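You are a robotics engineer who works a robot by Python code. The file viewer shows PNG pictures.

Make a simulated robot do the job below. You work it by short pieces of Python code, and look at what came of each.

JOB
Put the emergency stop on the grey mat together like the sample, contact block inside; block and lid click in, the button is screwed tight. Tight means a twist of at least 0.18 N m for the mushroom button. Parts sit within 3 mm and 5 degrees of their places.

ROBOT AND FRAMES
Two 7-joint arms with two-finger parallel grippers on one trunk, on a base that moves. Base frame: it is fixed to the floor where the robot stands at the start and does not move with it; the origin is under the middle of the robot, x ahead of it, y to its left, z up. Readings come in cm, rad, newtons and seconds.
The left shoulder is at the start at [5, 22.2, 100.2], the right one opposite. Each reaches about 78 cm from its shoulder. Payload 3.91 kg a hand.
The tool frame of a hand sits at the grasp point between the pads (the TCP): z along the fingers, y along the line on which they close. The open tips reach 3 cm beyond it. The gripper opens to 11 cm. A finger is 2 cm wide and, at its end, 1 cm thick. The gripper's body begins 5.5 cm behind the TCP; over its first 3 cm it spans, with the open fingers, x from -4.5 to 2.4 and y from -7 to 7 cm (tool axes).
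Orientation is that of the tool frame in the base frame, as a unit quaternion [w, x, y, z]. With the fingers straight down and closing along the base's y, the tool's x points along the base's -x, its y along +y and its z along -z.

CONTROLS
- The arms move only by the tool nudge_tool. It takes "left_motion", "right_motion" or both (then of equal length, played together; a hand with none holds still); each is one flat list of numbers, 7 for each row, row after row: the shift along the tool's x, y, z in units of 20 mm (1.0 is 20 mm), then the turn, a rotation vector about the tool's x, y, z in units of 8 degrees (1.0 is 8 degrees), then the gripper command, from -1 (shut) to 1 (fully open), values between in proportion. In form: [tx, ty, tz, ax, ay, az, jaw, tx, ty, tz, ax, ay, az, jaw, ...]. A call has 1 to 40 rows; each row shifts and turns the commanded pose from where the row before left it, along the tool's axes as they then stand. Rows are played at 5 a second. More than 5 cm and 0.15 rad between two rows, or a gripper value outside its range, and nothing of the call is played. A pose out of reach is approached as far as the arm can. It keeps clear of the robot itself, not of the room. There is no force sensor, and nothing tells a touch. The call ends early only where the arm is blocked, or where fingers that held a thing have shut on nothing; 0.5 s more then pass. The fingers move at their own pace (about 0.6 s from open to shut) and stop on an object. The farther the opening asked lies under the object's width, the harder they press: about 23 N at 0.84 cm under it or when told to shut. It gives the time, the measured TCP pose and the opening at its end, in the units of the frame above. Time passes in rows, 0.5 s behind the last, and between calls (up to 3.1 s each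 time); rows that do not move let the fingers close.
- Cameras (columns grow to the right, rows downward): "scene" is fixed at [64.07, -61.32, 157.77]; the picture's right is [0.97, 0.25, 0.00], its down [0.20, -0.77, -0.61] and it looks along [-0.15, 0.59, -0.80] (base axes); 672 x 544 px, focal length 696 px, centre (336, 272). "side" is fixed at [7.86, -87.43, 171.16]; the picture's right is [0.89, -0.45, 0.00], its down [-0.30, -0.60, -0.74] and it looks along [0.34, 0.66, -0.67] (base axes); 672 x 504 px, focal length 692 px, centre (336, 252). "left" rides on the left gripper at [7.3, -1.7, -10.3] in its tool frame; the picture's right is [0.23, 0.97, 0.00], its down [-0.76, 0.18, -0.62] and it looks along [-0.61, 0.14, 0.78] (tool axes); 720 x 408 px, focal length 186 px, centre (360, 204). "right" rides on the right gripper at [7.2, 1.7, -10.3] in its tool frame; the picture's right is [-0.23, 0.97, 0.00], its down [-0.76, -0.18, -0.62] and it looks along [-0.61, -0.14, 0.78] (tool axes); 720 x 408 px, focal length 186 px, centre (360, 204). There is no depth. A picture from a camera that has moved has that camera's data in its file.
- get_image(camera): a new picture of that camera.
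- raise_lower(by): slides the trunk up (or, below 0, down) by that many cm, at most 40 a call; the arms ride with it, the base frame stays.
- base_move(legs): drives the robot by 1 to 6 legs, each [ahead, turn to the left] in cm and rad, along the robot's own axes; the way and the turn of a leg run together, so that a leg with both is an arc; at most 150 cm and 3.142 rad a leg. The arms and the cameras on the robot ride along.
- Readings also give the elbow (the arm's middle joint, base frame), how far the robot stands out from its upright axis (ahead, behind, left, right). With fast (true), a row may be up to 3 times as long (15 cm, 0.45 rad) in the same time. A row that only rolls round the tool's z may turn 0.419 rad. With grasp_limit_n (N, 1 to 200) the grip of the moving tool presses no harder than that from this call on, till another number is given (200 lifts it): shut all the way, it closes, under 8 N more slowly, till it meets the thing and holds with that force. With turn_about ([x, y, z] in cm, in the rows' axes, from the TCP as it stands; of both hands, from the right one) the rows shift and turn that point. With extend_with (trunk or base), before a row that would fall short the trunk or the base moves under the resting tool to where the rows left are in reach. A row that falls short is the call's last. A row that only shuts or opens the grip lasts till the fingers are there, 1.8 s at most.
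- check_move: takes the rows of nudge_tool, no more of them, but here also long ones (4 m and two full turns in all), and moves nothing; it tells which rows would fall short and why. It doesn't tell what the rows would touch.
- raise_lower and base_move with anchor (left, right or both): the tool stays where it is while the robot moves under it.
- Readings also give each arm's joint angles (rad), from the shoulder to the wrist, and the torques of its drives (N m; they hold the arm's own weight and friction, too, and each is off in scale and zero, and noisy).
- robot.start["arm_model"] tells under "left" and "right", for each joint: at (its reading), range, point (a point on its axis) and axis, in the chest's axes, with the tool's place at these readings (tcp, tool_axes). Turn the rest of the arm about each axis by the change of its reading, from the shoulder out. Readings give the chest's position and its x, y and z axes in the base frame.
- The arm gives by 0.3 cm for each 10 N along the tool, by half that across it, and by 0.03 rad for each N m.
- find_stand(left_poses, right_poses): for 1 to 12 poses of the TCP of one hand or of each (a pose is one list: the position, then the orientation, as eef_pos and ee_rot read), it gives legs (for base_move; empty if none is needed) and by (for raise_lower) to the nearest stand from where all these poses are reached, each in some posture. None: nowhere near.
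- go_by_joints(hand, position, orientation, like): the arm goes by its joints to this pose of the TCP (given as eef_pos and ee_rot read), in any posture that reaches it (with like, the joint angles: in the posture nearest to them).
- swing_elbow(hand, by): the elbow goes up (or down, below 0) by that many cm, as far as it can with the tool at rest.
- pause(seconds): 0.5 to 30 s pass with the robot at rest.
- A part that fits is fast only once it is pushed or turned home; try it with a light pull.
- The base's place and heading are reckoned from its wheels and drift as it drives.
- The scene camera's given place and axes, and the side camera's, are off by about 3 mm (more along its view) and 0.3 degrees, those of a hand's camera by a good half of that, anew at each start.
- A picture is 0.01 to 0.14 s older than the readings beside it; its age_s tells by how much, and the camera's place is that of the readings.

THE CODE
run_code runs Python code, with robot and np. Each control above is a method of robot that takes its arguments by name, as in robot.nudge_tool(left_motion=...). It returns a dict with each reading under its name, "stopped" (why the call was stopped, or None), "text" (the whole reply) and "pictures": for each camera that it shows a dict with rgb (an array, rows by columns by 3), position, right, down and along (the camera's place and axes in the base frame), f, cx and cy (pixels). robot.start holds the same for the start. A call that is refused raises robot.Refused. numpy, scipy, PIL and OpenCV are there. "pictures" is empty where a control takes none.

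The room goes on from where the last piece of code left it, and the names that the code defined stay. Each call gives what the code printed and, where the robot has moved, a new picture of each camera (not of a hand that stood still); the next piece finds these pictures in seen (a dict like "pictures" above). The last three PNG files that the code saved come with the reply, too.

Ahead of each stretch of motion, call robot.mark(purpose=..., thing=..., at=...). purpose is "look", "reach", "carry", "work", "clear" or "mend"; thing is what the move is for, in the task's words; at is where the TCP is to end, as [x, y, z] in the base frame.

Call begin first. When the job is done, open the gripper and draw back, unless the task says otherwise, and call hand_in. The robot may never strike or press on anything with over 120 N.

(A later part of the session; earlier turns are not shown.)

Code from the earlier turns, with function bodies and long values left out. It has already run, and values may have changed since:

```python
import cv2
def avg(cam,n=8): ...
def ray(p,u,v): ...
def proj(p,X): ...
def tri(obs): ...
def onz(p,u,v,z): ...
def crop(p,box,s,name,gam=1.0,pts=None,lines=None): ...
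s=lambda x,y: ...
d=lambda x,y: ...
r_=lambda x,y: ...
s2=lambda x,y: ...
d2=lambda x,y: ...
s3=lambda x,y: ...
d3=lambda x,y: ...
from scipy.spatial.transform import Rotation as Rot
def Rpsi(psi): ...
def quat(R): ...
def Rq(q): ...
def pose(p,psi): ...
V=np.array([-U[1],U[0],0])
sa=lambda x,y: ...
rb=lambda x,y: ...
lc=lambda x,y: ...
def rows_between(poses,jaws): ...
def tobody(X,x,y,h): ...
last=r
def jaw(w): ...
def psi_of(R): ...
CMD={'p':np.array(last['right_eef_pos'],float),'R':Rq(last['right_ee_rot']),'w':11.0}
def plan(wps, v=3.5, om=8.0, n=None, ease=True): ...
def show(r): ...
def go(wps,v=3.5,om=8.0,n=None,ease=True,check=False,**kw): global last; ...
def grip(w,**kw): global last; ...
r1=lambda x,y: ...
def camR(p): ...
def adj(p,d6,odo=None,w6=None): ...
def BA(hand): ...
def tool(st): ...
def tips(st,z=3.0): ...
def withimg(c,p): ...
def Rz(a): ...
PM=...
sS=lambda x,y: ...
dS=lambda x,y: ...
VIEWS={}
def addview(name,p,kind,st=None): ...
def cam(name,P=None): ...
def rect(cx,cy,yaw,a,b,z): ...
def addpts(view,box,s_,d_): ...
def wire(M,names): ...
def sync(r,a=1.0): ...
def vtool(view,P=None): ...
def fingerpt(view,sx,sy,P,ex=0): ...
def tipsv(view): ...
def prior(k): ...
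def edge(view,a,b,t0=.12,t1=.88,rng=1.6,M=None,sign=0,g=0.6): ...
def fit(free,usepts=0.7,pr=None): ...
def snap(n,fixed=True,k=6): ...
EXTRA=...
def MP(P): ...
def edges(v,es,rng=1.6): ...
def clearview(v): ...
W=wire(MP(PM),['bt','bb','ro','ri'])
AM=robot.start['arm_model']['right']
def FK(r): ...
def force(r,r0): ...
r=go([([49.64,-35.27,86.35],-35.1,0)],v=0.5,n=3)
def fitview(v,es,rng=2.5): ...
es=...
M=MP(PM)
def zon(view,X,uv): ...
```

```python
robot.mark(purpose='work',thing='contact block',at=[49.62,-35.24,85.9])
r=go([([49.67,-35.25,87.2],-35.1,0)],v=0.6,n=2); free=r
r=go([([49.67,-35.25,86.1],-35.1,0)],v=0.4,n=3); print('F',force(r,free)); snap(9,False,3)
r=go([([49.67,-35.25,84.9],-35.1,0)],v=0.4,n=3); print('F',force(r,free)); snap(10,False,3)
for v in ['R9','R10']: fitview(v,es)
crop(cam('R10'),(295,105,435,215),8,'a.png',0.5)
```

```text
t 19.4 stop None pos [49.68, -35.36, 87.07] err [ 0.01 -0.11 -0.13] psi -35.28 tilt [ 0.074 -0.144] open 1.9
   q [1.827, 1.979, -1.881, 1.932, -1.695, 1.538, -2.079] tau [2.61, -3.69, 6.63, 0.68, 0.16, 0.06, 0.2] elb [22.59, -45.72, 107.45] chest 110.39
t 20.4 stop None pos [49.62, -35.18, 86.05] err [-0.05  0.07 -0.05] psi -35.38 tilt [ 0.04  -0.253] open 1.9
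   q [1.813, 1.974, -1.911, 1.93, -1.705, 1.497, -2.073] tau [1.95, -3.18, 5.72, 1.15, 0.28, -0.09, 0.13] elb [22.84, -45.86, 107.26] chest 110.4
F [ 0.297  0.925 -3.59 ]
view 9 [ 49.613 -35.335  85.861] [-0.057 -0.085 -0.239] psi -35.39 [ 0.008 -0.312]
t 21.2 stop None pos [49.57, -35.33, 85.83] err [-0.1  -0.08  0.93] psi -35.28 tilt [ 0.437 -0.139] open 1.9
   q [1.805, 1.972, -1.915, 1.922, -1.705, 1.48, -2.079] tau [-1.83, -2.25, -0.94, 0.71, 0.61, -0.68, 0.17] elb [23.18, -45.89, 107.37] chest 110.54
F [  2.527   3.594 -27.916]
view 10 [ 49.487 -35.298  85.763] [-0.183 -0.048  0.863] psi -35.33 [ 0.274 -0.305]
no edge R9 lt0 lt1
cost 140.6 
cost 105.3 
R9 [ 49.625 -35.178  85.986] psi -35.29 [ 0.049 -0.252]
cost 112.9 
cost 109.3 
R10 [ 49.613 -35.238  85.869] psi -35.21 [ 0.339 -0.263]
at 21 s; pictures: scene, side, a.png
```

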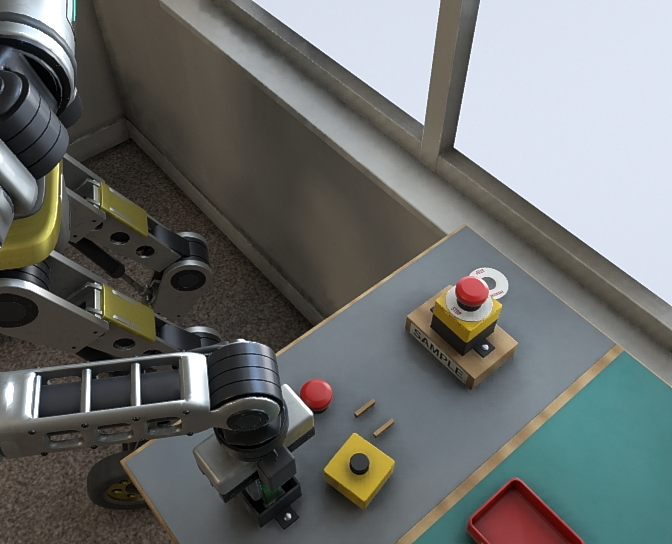

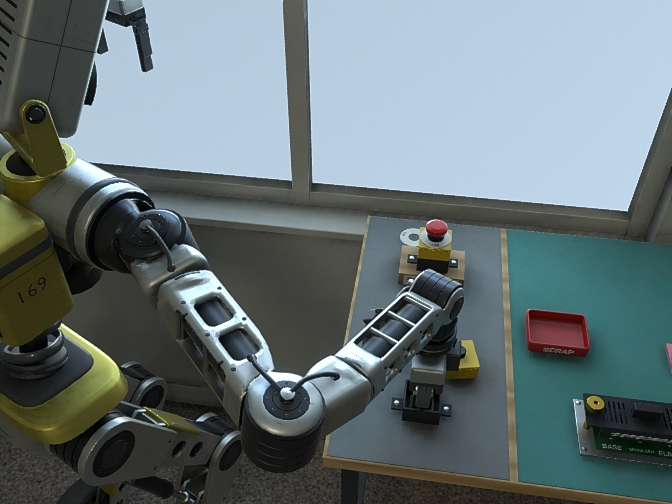

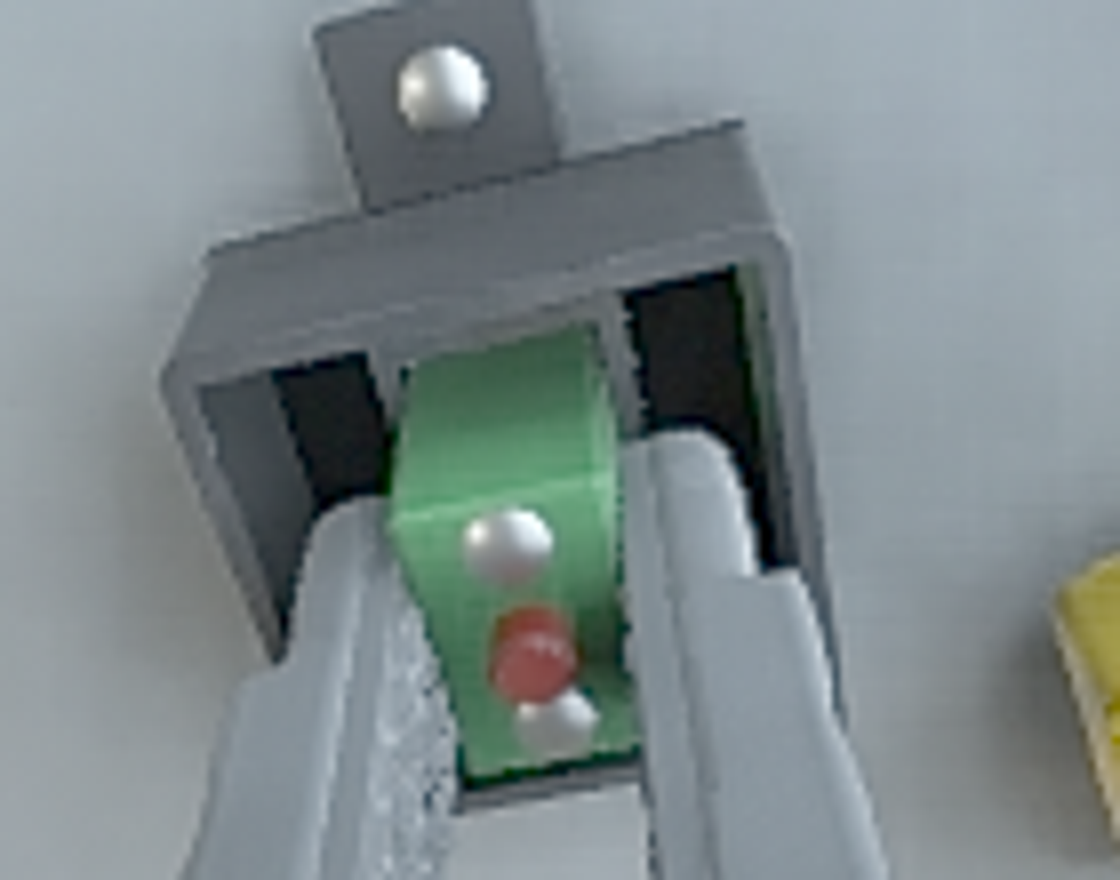

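```python
r=go([([49.68,-35.24,86.15],-35.1,0)],v=0.4,n=6); print('F',force(r,free)); snap(11,False,4)
fitview('R11',es)
a=VIEWS['R10']['im'];b=VIEWS['R11']['im'];c=VIEWS['R9']['im'];d_=VIEWS['R6']['im']
def shift(a,b,box):
    g=lambda x:x.mean(2).astype(np.float32)
    Wm=np.array([[1,0,box[0]],[0,1,box[1]]],np.float32)
    _,Wm=cv2.findTransformECC(g(a)[box[1]:box[3],box[0]:box[2]],g(b),Wm,cv2.MOTION_TRANSLATION,(3,100,1e-6),None,1);return Wm[:,2]-box[:2]
for n in ['R7','R8','R9','R10','R11']: print(n,[shift(d_,VIEWS[n]['im'],bx) for bx in [(310,95,400,145),(475,5,585,105),(420,150,520,195),(352,166,370,198)]])
```

```text
t 22.6 stop None pos [49.58, -35.34, 85.83] err [-0.1  -0.1  -0.32] psi -35.28 tilt [ 0.258 -0.323] open 1.9
   q [1.798, 1.976, -1.902, 1.932, -1.703, 1.487, -2.073] tau [3.06, -3.52, 7.62, 1.41, 0.63, 0.14, 0.24] elb [22.94, -45.7, 107.7] chest 110.38
F [-1.551  1.871  4.063]
view 11 [ 49.498 -35.303  85.771] [-0.182 -0.063 -0.379] psi -35.33 [ 0.172 -0.276]
cost 120.5 
cost 112.9 
R11 [ 49.622 -35.239  85.862] psi -35.21 [ 0.268 -0.239]
R7 [array([-0.073, -0.061]), array([ 0.092, -0.198]), array([-0.092, -0.11 ]), array([-0.01,  0.02])]
R8 [array([ 0.49 , -0.835]), array([-3.619,  0.098]), array([-1.638, -2.041]), array([0.014, 0.074])]
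R9 [array([-0.572,  0.237]), array([-2.517,  0.412]), array([-1.216, -0.487]), array([0.022, 0.071])]
R10 [array([-0.223, -0.044]), array([ 0.26 , -0.771]), array([-0.013, -0.339]), array([-0.018,  0.082])]
R11 [array([-0.257, -0.096]), array([ 0.375, -0.859]), array([ 0.068, -0.323]), array([0.009, 0.099])]
at 23 s; pictures: scene, side
```

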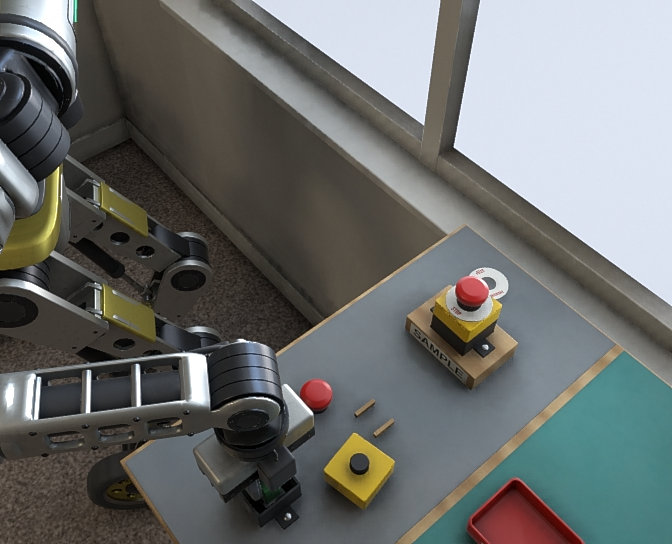

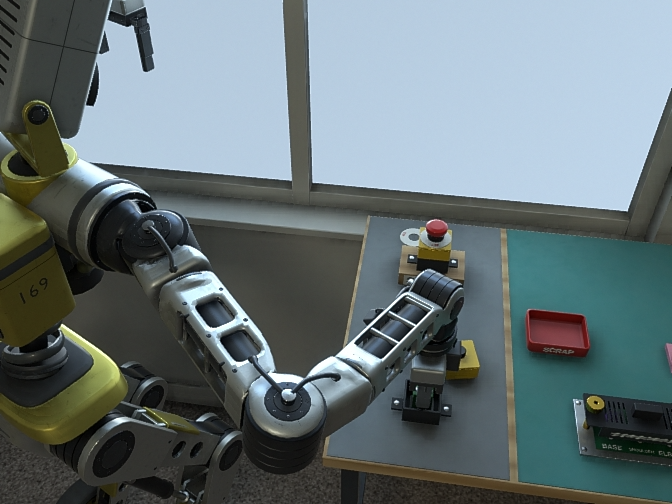

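```python
robot.mark(purpose='clear',thing='contact block',at=[49.65,-35.24,89.2])
grip(2.6)
robot.mark(purpose='reach',thing='lid',at=[59.27,-30.89,84.3])
r=go([([49.68,-35.24,87.6],-35.1,2.6),([50.0,-35.1,89.4],-34.5,4.0),([54.5,-33,90.0],-29,7.6),([59.0,-31.0,89.2],-23.5,7.8),([59.32,-30.87,87.4],-23,7.8)],v=2.2,check=True)
snap(12)
W=wire(MP(PM),['bt','lt','lb'])
crop(cam('R12'),(190,70,450,230),6,'a.png',0.6,lines=W+tipsv('R12'))
```

```text
t 24.0 stop None pos [49.54, -35.37, 86.13] err [-0.14 -0.13 -0.02] psi -35.28 tilt [-0.248 -0.402] open 2.6
   q [1.796, 1.972, -1.897, 1.929, -1.698, 1.497, -2.075] tau [2.01, -2.05, 6.42, 0.86, 0.1, 0.09, 0.16] elb [23.0, -45.69, 107.99] chest 110.4
9 rows every row is in reach
t 26.7 stop None pos [59.29, -30.92, 87.36] err [-0.03 -0.05 -0.04] psi -23.65 tilt [-0.159 -0.201] open 7.65
   q [1.723, 1.599, -1.843, 1.613, -1.583, 1.456, -2.243] tau [7.01, -2.11, 6.62, -0.48, 0.07, 0.11, 0.21] elb [33.15, -42.72, 109.6] chest 110.02
view 12 [ 59.258 -30.995  87.237] [-0.062 -0.125 -0.163] psi -23.39 [-0.361 -0.313]
at 27 s; pictures: scene, right, side, a.png
```

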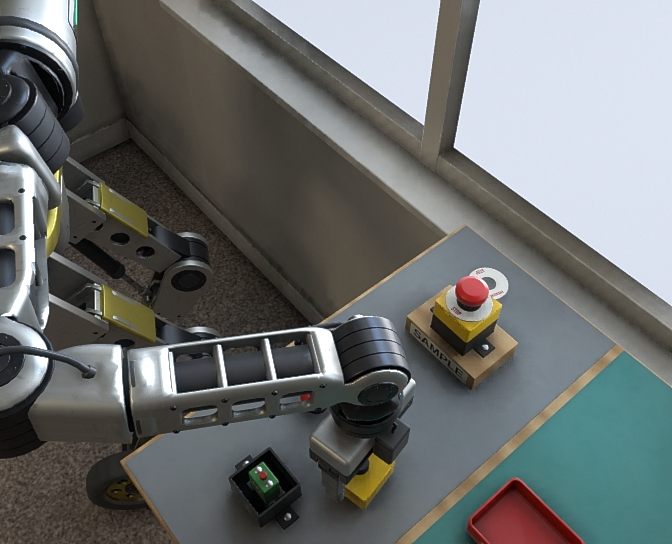

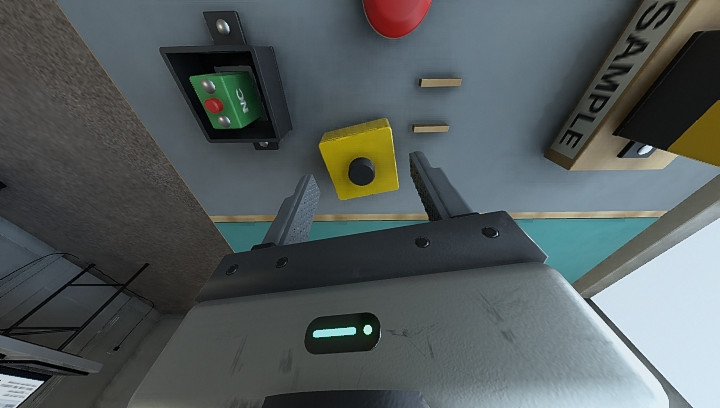

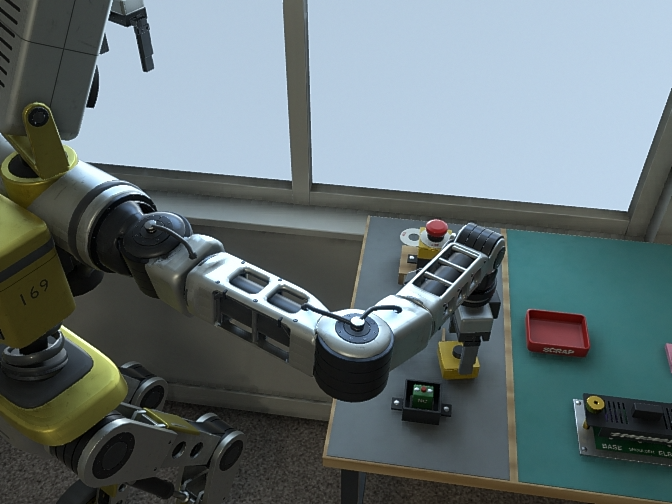

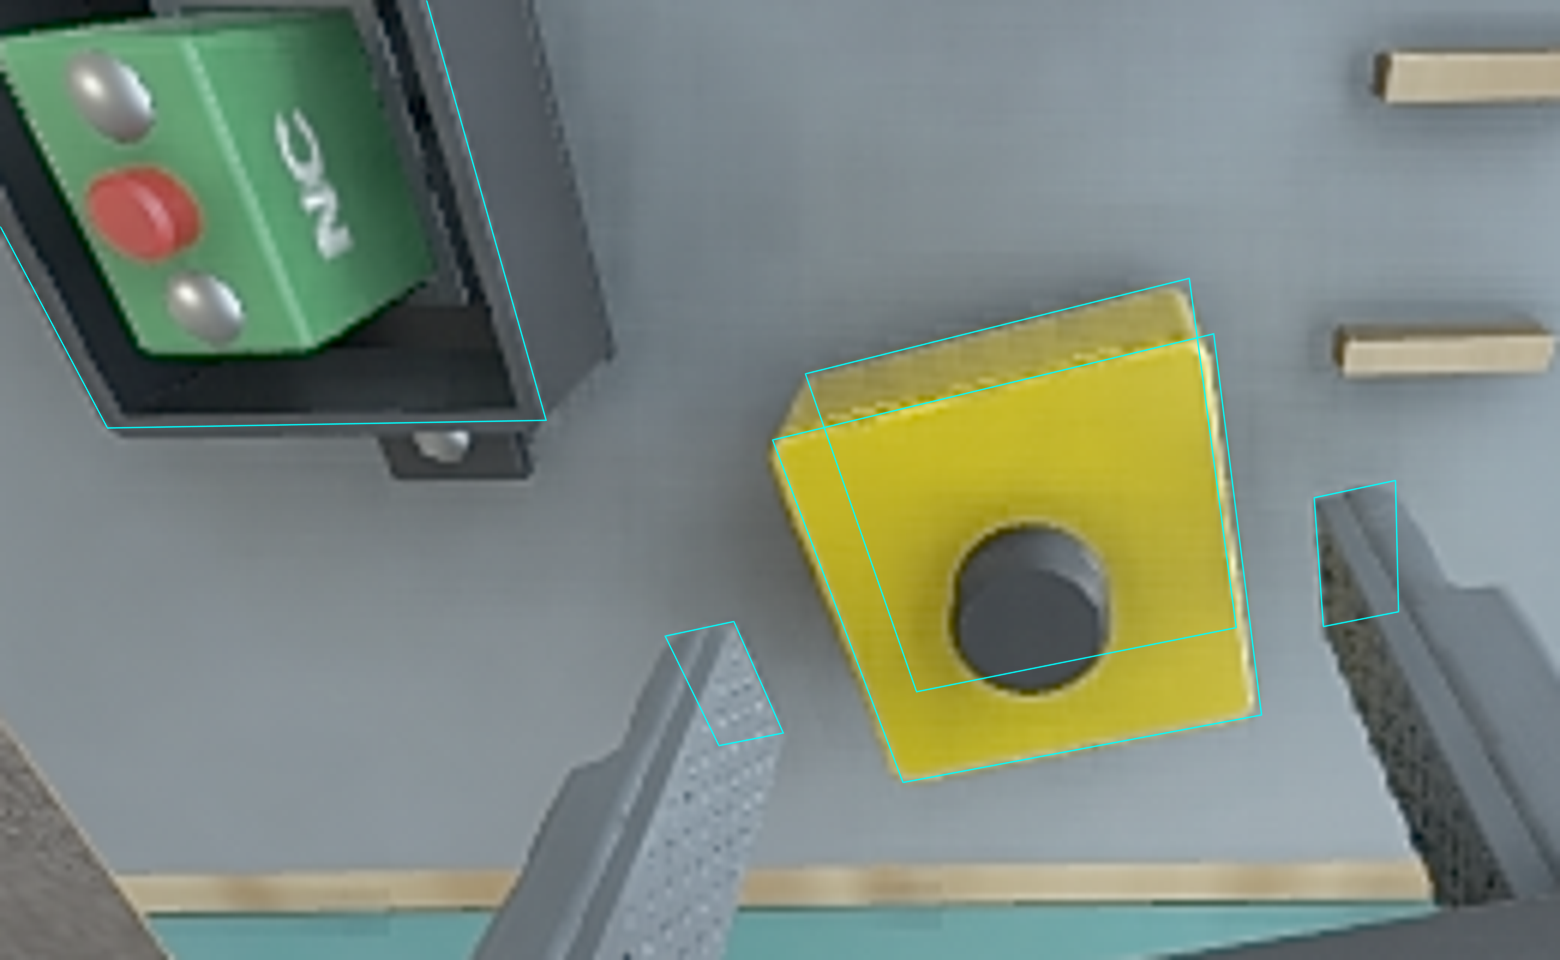

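```python
for v in ['R6','R7','R8','R9','R10','R11']: clearview(v)
for v in list(VIEWS):
    if v[1:] in ('6','7','8','9','10','11'):
        VIEWS.pop(v)
        for i in range(6): PM.pop(v+'_%d'%i,None)
es12=['lb0 lb3','lt0 lt1','lt1 lt2','lt2 lt3','bb0 bb1','bt2 bt3','bt1 bt2 0.45 0.95','bi0 bi3','bi0 bi1','bi1 bi2','bi2 bi3','bt3 bt0 0.08 0.5']
fitview('R12',es12)
fit(list(PM),pr=lambda k:k[0] not in 'SDR')
p,R=vtool('R12',PM);print(p,psi_of(R),np.degrees(R[:2,2]))
def settilt(tx,ty):
    # tell the planner that the commanded z axis leans by (tx,ty) degrees
    CMD['R']=Rot.from_rotvec(np.radians([ty,-tx,0])).as_matrix()@Rpsi(CMD['psi'])
CMD['p']=0.5*(p+np.array(last['right_eef_pos']));CMD['psi']=-23.4;settilt(-.18,-.22);print(np.degrees(CMD['R'][:2,2]))
r=go([([PM['lx'],PM['ly'],84.3],PM['lyaw'],7.0)],v=1.5)
grip(0); snap(13,False)
W=wire(MP(PM),['bt','lt','lb'])
crop(cam('R13'),(150,40,450,230),5,'a.png',0.6,lines=W+tipsv('R13'))
```

```text
no edge R12 bt3 bt0
cost 108.7 
cost 104.9 
R12 [ 59.195 -30.912  87.286] psi -23.58 [-0.3   -0.239]
cost 107.1 z0=80.21(0.10) bx=49.61(0.04) by=-35.27(0.04) byaw=-35.34(0.15) ba=2.87(0.01) bh=3.14(0.03) bi=2.59(0.01) ro1=1.85(0.02) ro2=1.34(0.01) ri1=1.53(0.01) ri2=1.03(0.01) rz=1.04(0.03) lx=59.27(0.05) ly=-30.92(0.05) lyaw=-23.02(0.22) la=2.88(0.01) lh=3.10(0.04) lb=0.42(0.04) nr=1.00(2.00) nh=1.05(2.00) kx=40.15(0.04) ky=-33.82(0.04) kyaw=69.02(0.45) k1=1.45(0.01) k2=0.96(0.01) kh=3.95(0.04) fx=0.94(0.02) fd=0.06(0.02) fz=3.00(0.08) H0=-0.18(0.03) H1=-0.08(0.05) H2=-0.16(0.07) H3=-0.00(0.10) H4=-0.01(0.09) H5=-0.05(0.09) jx=40.11(0.05) jy=-33.80(0.05) jyaw=67.93(0.72)
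[ 59.223 -30.943  87.261] -23.50567132206683 [-0.331 -0.27 ]
[-0.18 -0.22]
t 28.2 stop None pos [59.38, -30.88, 84.25] err [ 0.11   0.039 -0.05 ] psi -23.07 tilt [-0.023 -0.112] open 7.05
   q [1.658, 1.58, -1.883, 1.595, -1.58, 1.346, -2.25] tau [6.3, -1.48, 6.26, -0.56, 0.04, -0.07, 0.12] elb [33.75, -42.04, 109.61] chest 110.02
t 29.1 stop None pos [59.39, -30.89, 84.24] err [ 0.12   0.029 -0.06 ] psi -23.07 tilt [-0.023 -0.112] open 5.73
   q [1.658, 1.58, -1.883, 1.593, -1.58, 1.346, -2.25] tau [6.73, -0.97, 6.58, -0.13, 0.1, 0.01, 0.16] elb [33.75, -42.04, 109.61] chest 110.02
view 13 [ 59.228 -30.921  84.186] [-0.042 -0.002 -0.114] psi -23.01 [-0.024 -0.235]
at 29 s; pictures: scene, right, side, a.png
```

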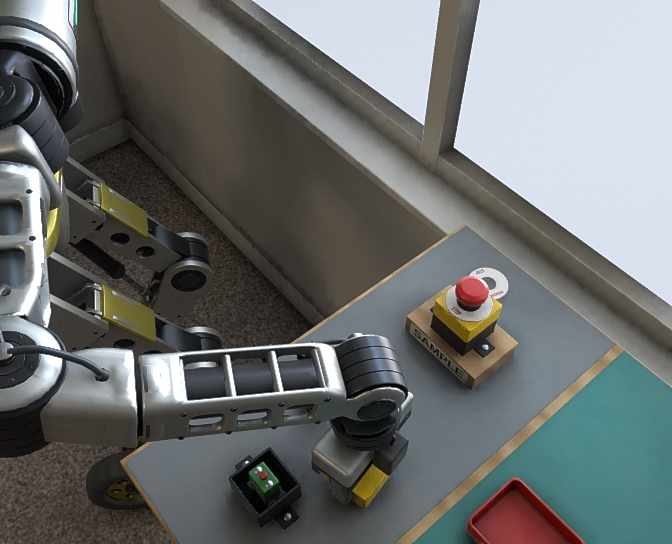

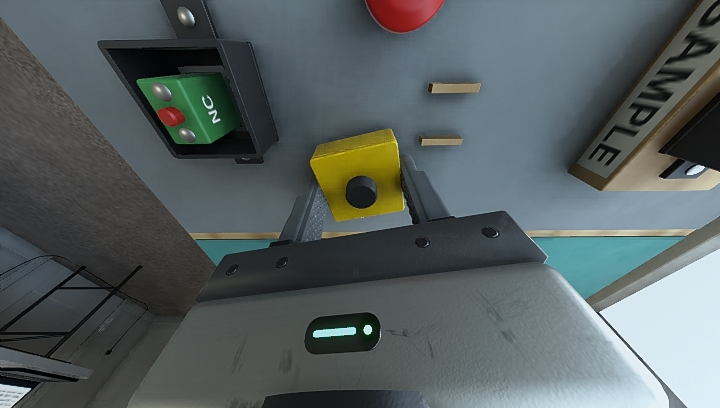

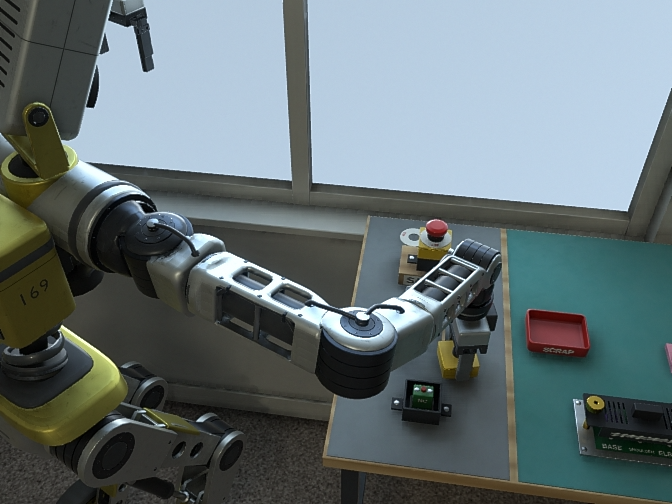

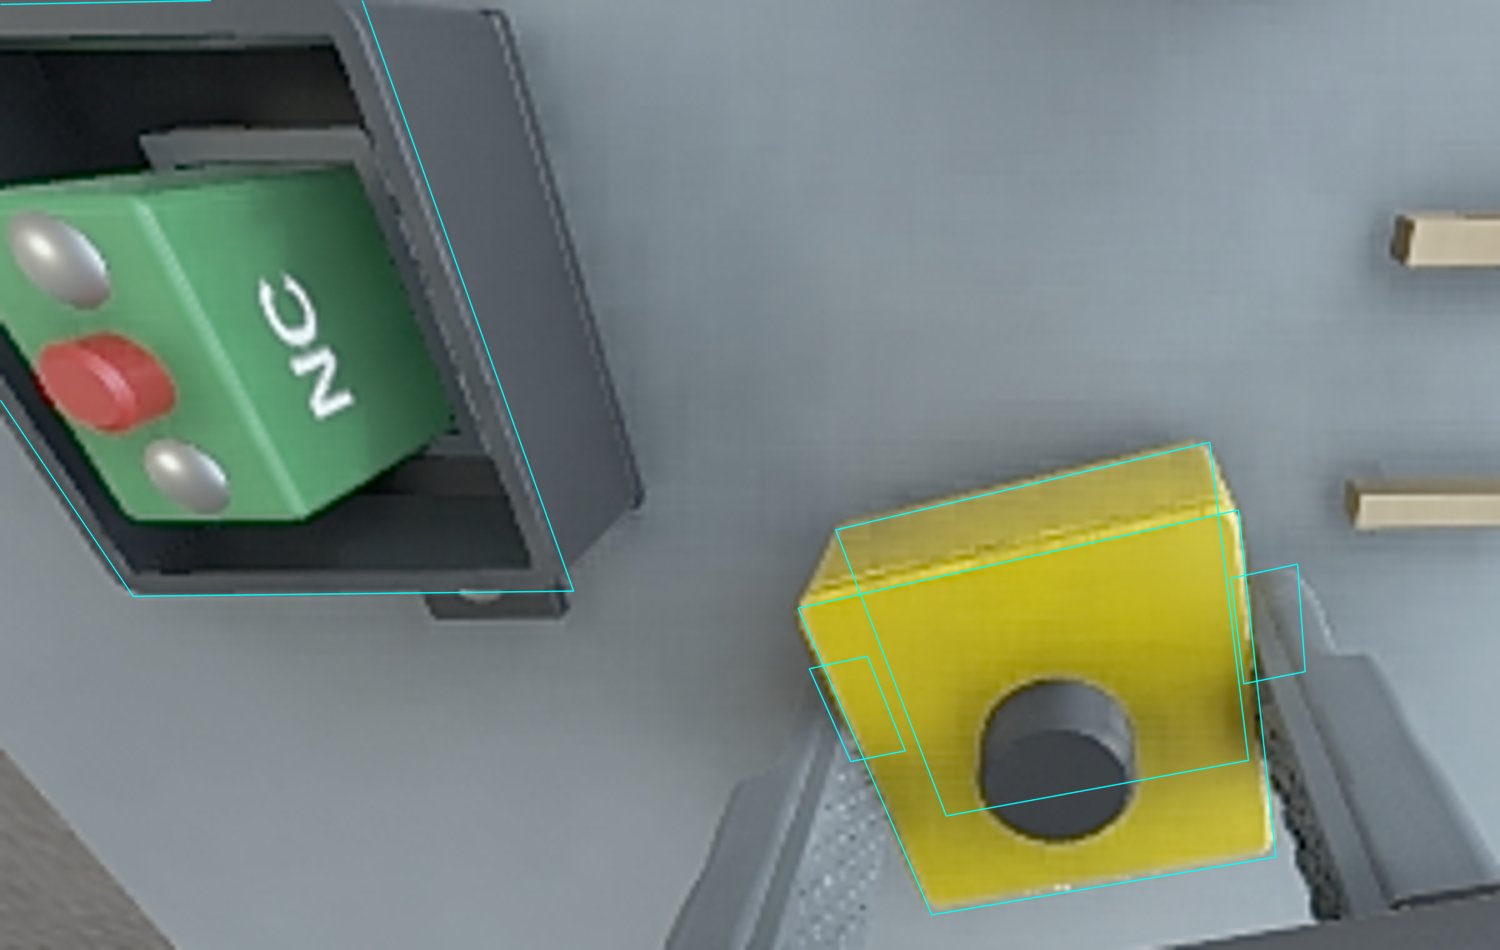

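```python
PM.update(mx=PM['lx'],my=PM['ly'],myaw=PM['lyaw'])
EXTRA['mt']=lambda P:rect(P['mx'],P['my'],P['myaw'],P['la'],P['la'],P['z0']+P['lh'])
EXTRA['mb']=lambda P:rect(P['mx'],P['my'],P['myaw'],P['la'],P['la'],P['z0']+P['lb'])
es13=['mb0 mb3','mt0 mt1 0.03 0.2','mt1 mt2','mt2 mt3','mb3 mt3','mb0 mt0','bb0 bb1','bt2 bt3','bt1 bt2 0.45 0.95','bi0 bi3','bi0 bi1 0.02 0.2','bi1 bi2','bi2 bi3']
for rg in (2.5,1.5):
    clearview('R13');edges('R13',es13,rg);fit(['mx','my','myaw']+['R13_%d'%i for i in range(6)],pr=lambda k:k[0]=='m')
p13,Q13=vtool('R13',PM);hl=Q13.T@(np.array([PM['mx'],PM['my'],PM['z0']])-p13);print(p13,'lid foot in tool',hl,PM['myaw']-psi_of(Q13))
tgt=np.array([PM['bx'],PM['by'],84.0])-Rpsi(-35.3)@hl;print(tgt)
robot.mark(purpose='carry',thing='lid',at=[float(tgt[0]),float(tgt[1]),86.9])
r=go([([59.1,-31.0,87.6],-24,0),([55.5,-32.6,90.2],-28.5,0),([tgt[0]+.2,tgt[1]+.1,90.0],-35,0),(tgt,-35.3,0)],v=2.2,check=True)
snap(14)
W=wire(MP(PM),['bt','bb'])
crop(cam('R14'),(290,95,430,225),9,'a.png',0.5,lines=W)
```

```text
cost 129.9 mx=59.31(0.02) my=-30.85(0.03) myaw=-22.90(0.42)
cost 125.5 mx=59.32(0.02) my=-30.86(0.03) myaw=-22.83(0.42)
[ 59.304 -30.876  84.218] lid foot in tool [0.012 0.025 4.009] 0.22142651157688675
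[ 49.606 -35.3    88.009]
10 rows every row is in reach
t 31.6 stop None pos [49.59, -35.31, 88.07] err [-0.016 -0.01   0.061] psi -34.91 tilt [0.034 0.109] open 5.73
   q [1.812, 1.979, -1.831, 1.937, -1.672, 1.567, -2.087] tau [2.93, -2.3, 6.15, 0.6, -0.03, -0.03, 0.14] elb [22.44, -46.05, 107.28] chest 110.21
view 14 [ 49.61  -35.31   88.036] [ 0.004 -0.009  0.026] psi -34.83 [0.082 0.118]
at 32 s; pictures: scene, right, side, a.png
```

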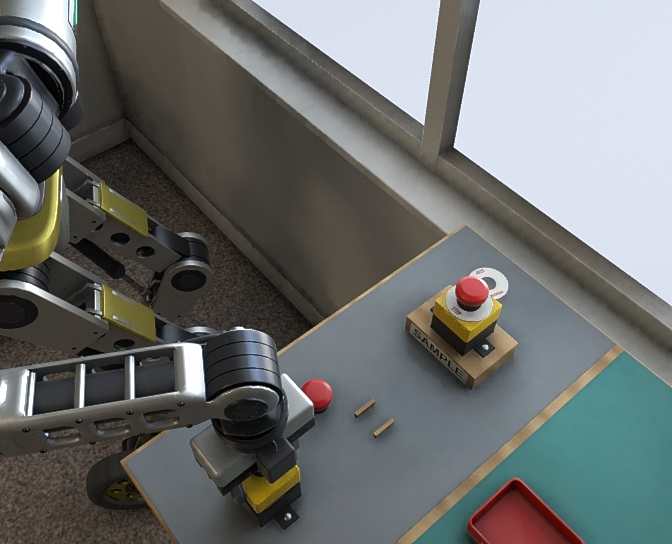

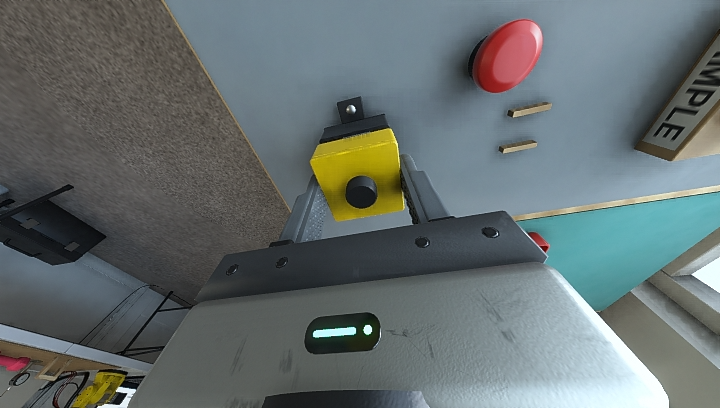

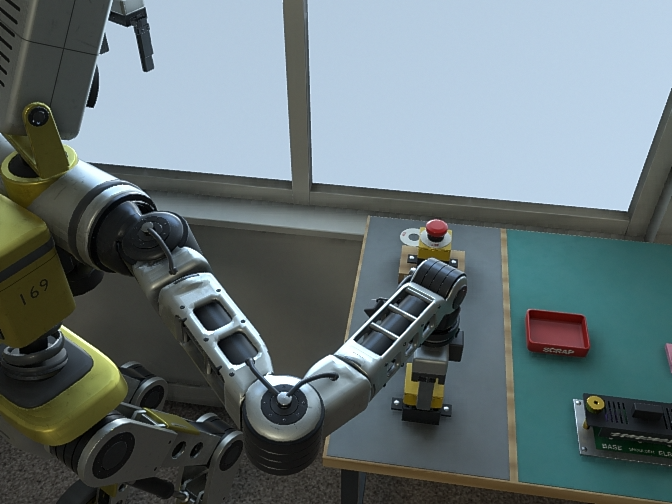

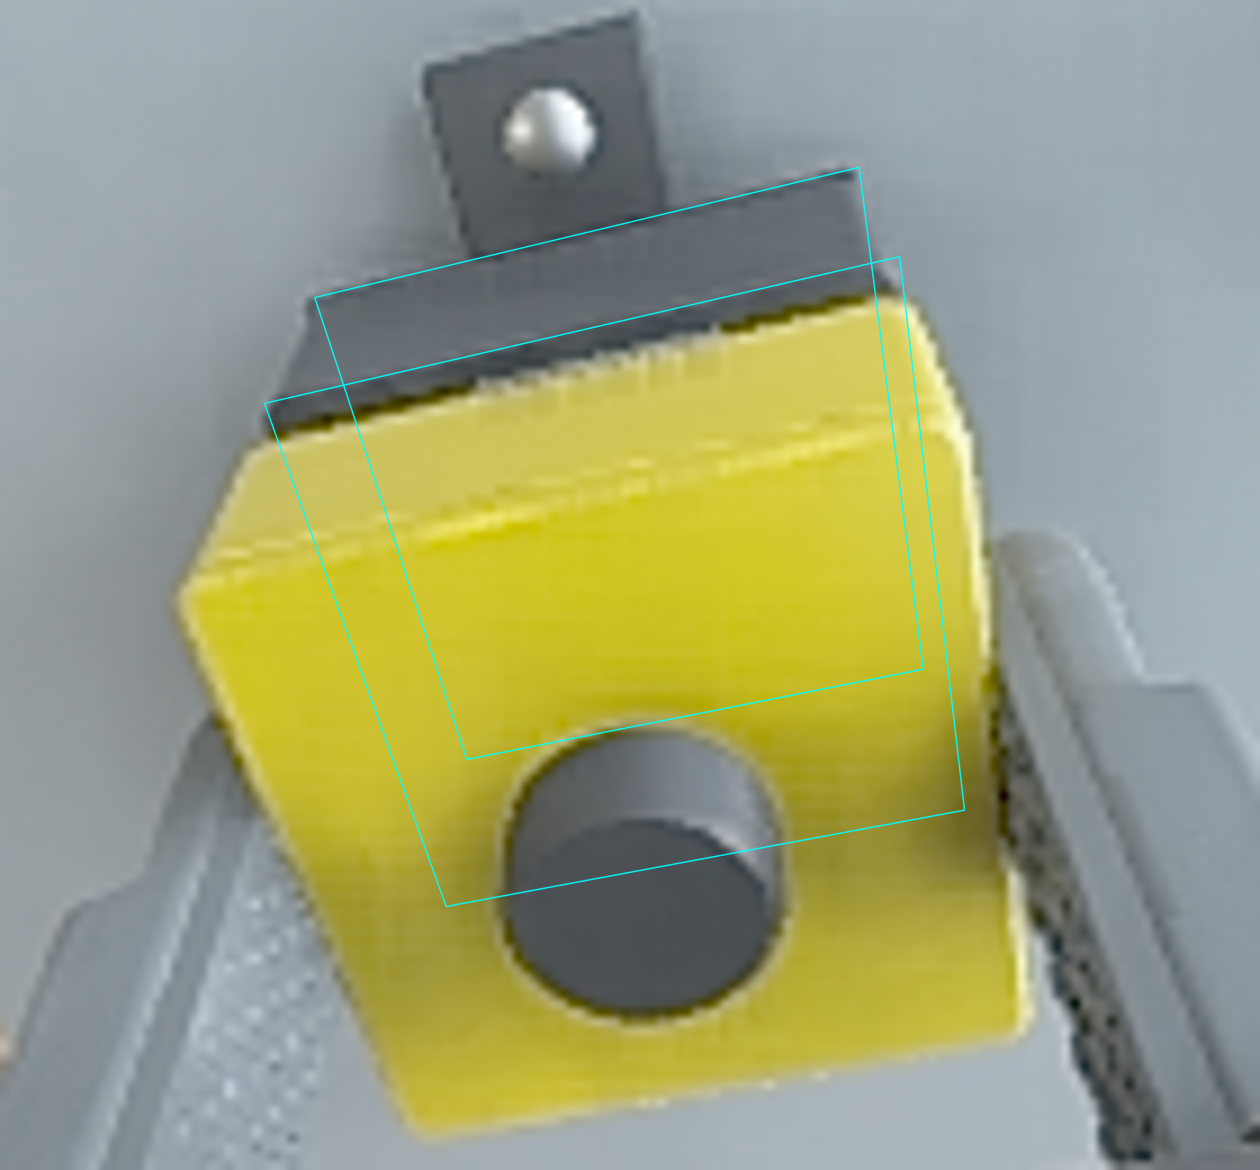

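```python
free=last
t2=tgt-0.03*V
r=go([([t2[0],t2[1],87.6],-35.7,0),([t2[0],t2[1],86.7],-35.7,0)],v=0.4,n=5); print('F',force(r,free))
snap(15)
crop(cam('R15'),(290,95,430,225),8,'a.png',0.5,lines=W)
crop(cam('S15'),(230,450,320,540),10,'b.png',0.6)
```

```text
t 32.7 stop None pos [49.55, -35.37, 86.99] err [-0.039 -0.046  0.29 ] psi -35.28 tilt [0.362 0.005] open 5.73
   q [1.798, 1.983, -1.859, 1.936, -1.684, 1.522, -2.082] tau [0.76, -2.3, 4.38, 0.36, 0.22, 0.26, 0.25] elb [22.59, -46.47, 107.66] chest 110.22
F [-1.807  0.459 -5.493]
view 15 [ 49.54  -35.447  86.917] [-0.049 -0.123  0.217] psi -35.31 [ 0.279 -0.032]
at 33 s; pictures: scene, right, side, a.png, b.png
```

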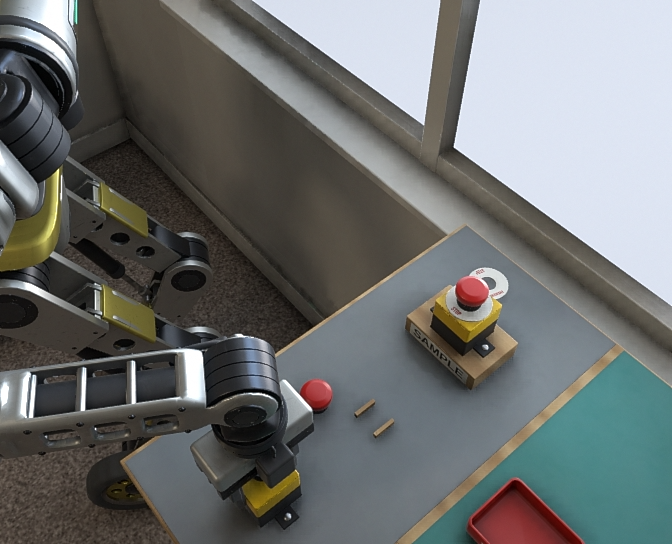

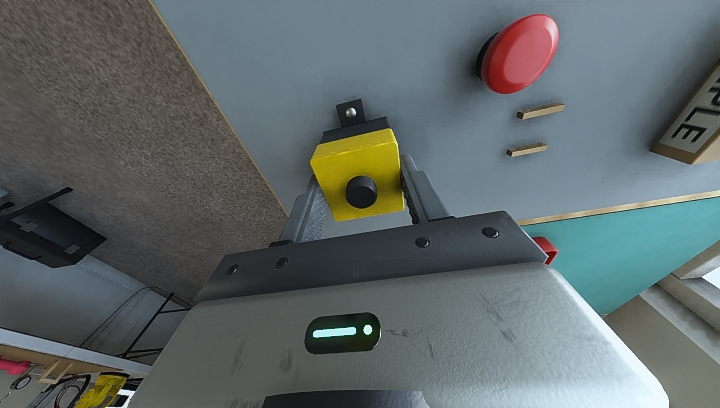

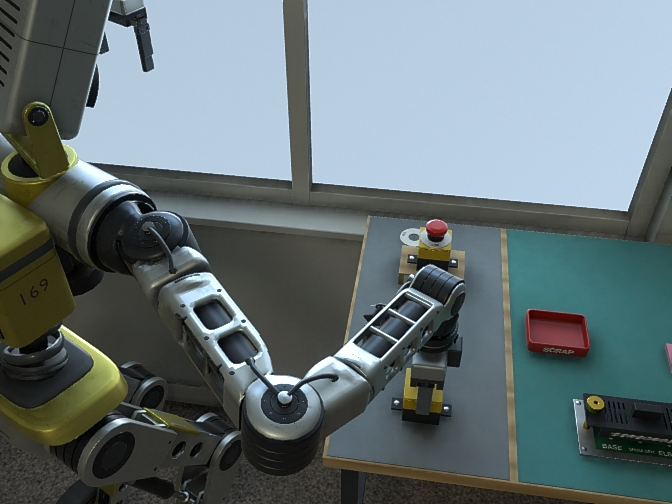

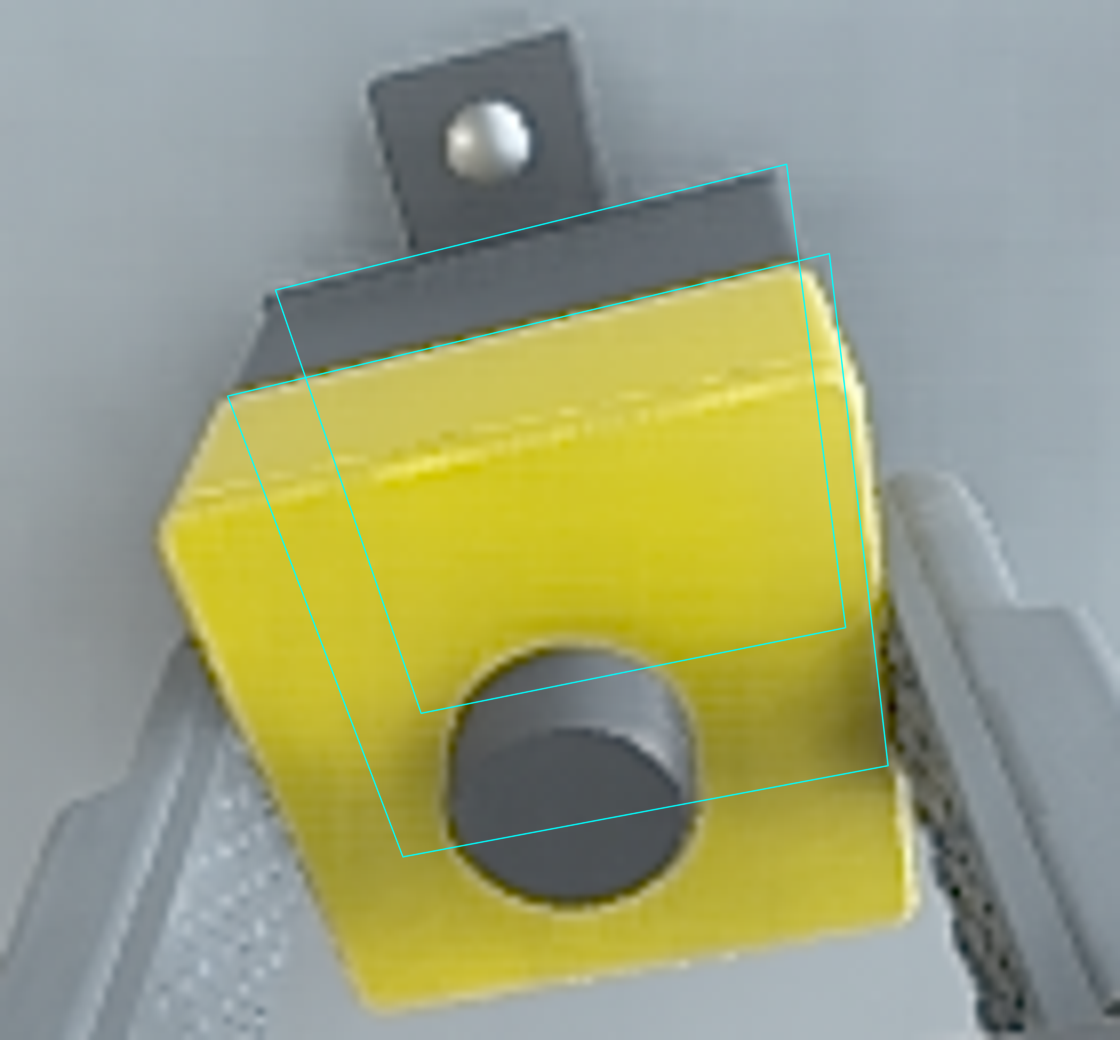

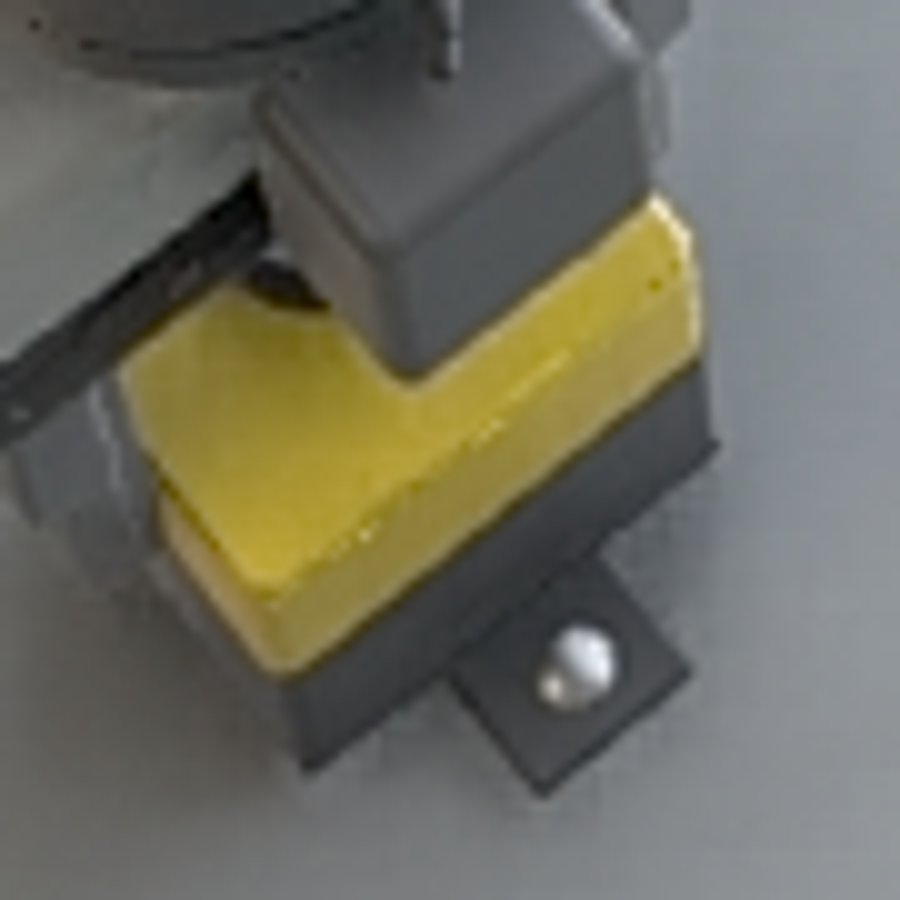

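```python
robot.mark(purpose='work',thing='lid',at=[float(t2[0]),float(t2[1]),86.85])
r=go([([t2[0],t2[1],85.65],-35.7,0)],v=0.4,n=4); print('F',force(r,free))
snap(16,False)
BX=[(325,92,375,122),(465,5,570,100),(500,98,575,162),(340,170,385,212)]
for n in ['R14','R16']:
    try: print(n,[shift(VIEWS['R15']['im'],VIEWS[n]['im'],bx) for bx in BX])
    except Exception as e: print(e)
```

```text
t 33.7 stop None pos [49.63, -35.35, 86.78] err [ 0.041 -0.026  1.13 ] psi -35.53 tilt [ 0.655 -0.21 ] open 5.74
   q [1.789, 1.976, -1.864, 1.93, -1.688, 1.508, -2.08] tau [-2.43, -1.26, -2.25, 1.37, 1.01, -0.45, 0.27] elb [22.45, -45.82, 107.41] chest 110.13
F [ -0.16    5.675 -28.807]
view 16 [ 49.659 -35.311  86.824] [0.07  0.013 1.174] psi -35.30 [ 0.494 -0.226]
R14 [array([-0.17 , -2.749]), array([-13.084,   3.703]), array([-9.14, -2.49]), array([ 0.   , -0.027])]
R16 [array([-0.729, -0.191]), array([ 1.464, -1.16 ]), array([ 0.866, -0.014]), array([0.102, 0.184])]
at 34 s; pictures: scene, side
```

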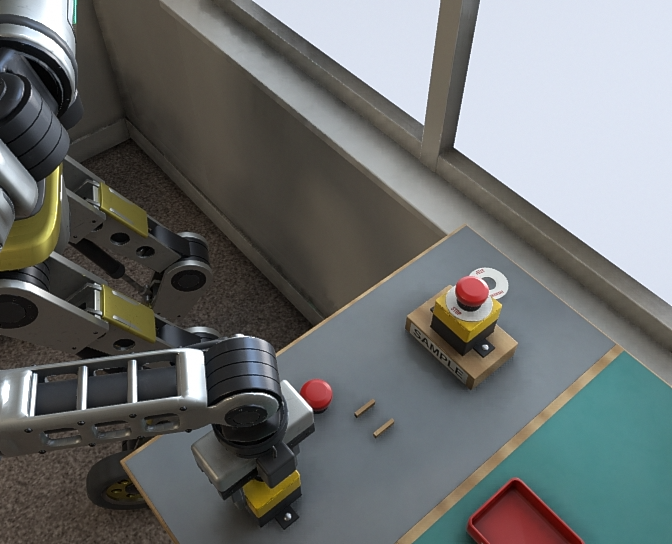

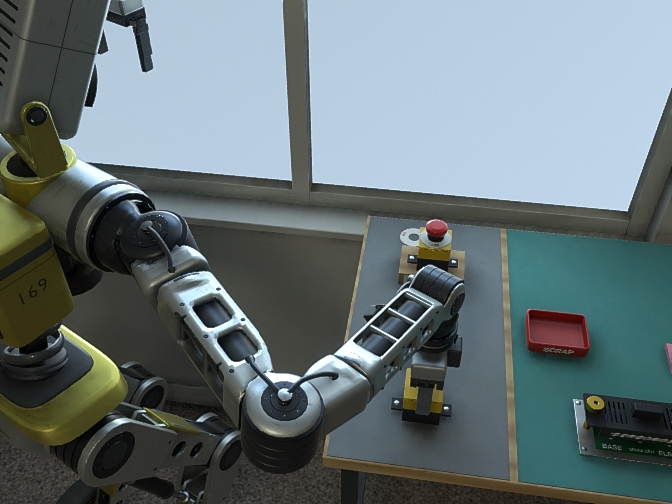

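```python
r=go([([t2[0],t2[1],86.96],-35.7,0)],v=0.4,n=6); print('F',force(r,free))
snap(17,False)
print([shift(VIEWS['R16']['im'],VIEWS['R17']['im'],bx) for bx in BX])
# plate from the fixed cameras, with the refined calibration
def circ(c,r,n=48): 
    a=np.linspace(0,2*np.pi,n+1);return np.array(c)+r*np.c_[np.cos(a),np.sin(a),0*a]
ob=[(cam('S2'),390+685/7,250+234/7),(cam('D2'),360+54.2,205+32.2),(cam('R1'),120+1023/5,25+823/5)]
pc,e=tri(ob);print(pc,e,[onz(*o,80.35) for o in ob])
pc=np.mean([onz(*o,80.35) for o in ob],0)
crop(cam('S2'),(455,255,525,315),16,'a.png',1.0,lines=[circ(pc,2.8),circ(pc,1.1)])
crop(cam('D2'),(390,215,460,265),16,'b.png',1.0,lines=[circ(pc,2.8),circ(pc,1.1)])
```

```text
t 35.3 stop None pos [49.63, -35.35, 86.77] err [ 0.041 -0.026 -0.19 ] psi -35.53 tilt [ 0.655 -0.21 ] open 5.73
   q [1.845, 1.99, -1.899, 1.941, -1.709, 1.531, -2.079] tau [1.52, -1.36, 6.21, 0.5, 0.37, 1.02, 0.08] elb [22.46, -46.18, 106.85] chest 110.42
F [-5.866 -0.73   3.365]
view 17 [ 49.659 -35.309  86.828] [ 0.07   0.016 -0.132] psi -35.29 [ 0.544 -0.217]
[array([-0.122, -0.097]), array([ 0.142, -0.269]), array([-0.123, -0.189]), array([0.035, 0.175])]
[70.122  0.405 80.296] [array([-0.26,  0.01]), array([-0.24,  0.38]), array([0.01, 0.4 ])] [array([70.154,  0.374, 80.35 ]), array([70.191,  0.431, 80.35 ]), array([69.938,  0.387, 80.35 ])]
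at 35 s; pictures: scene, side, a.png, b.png
```

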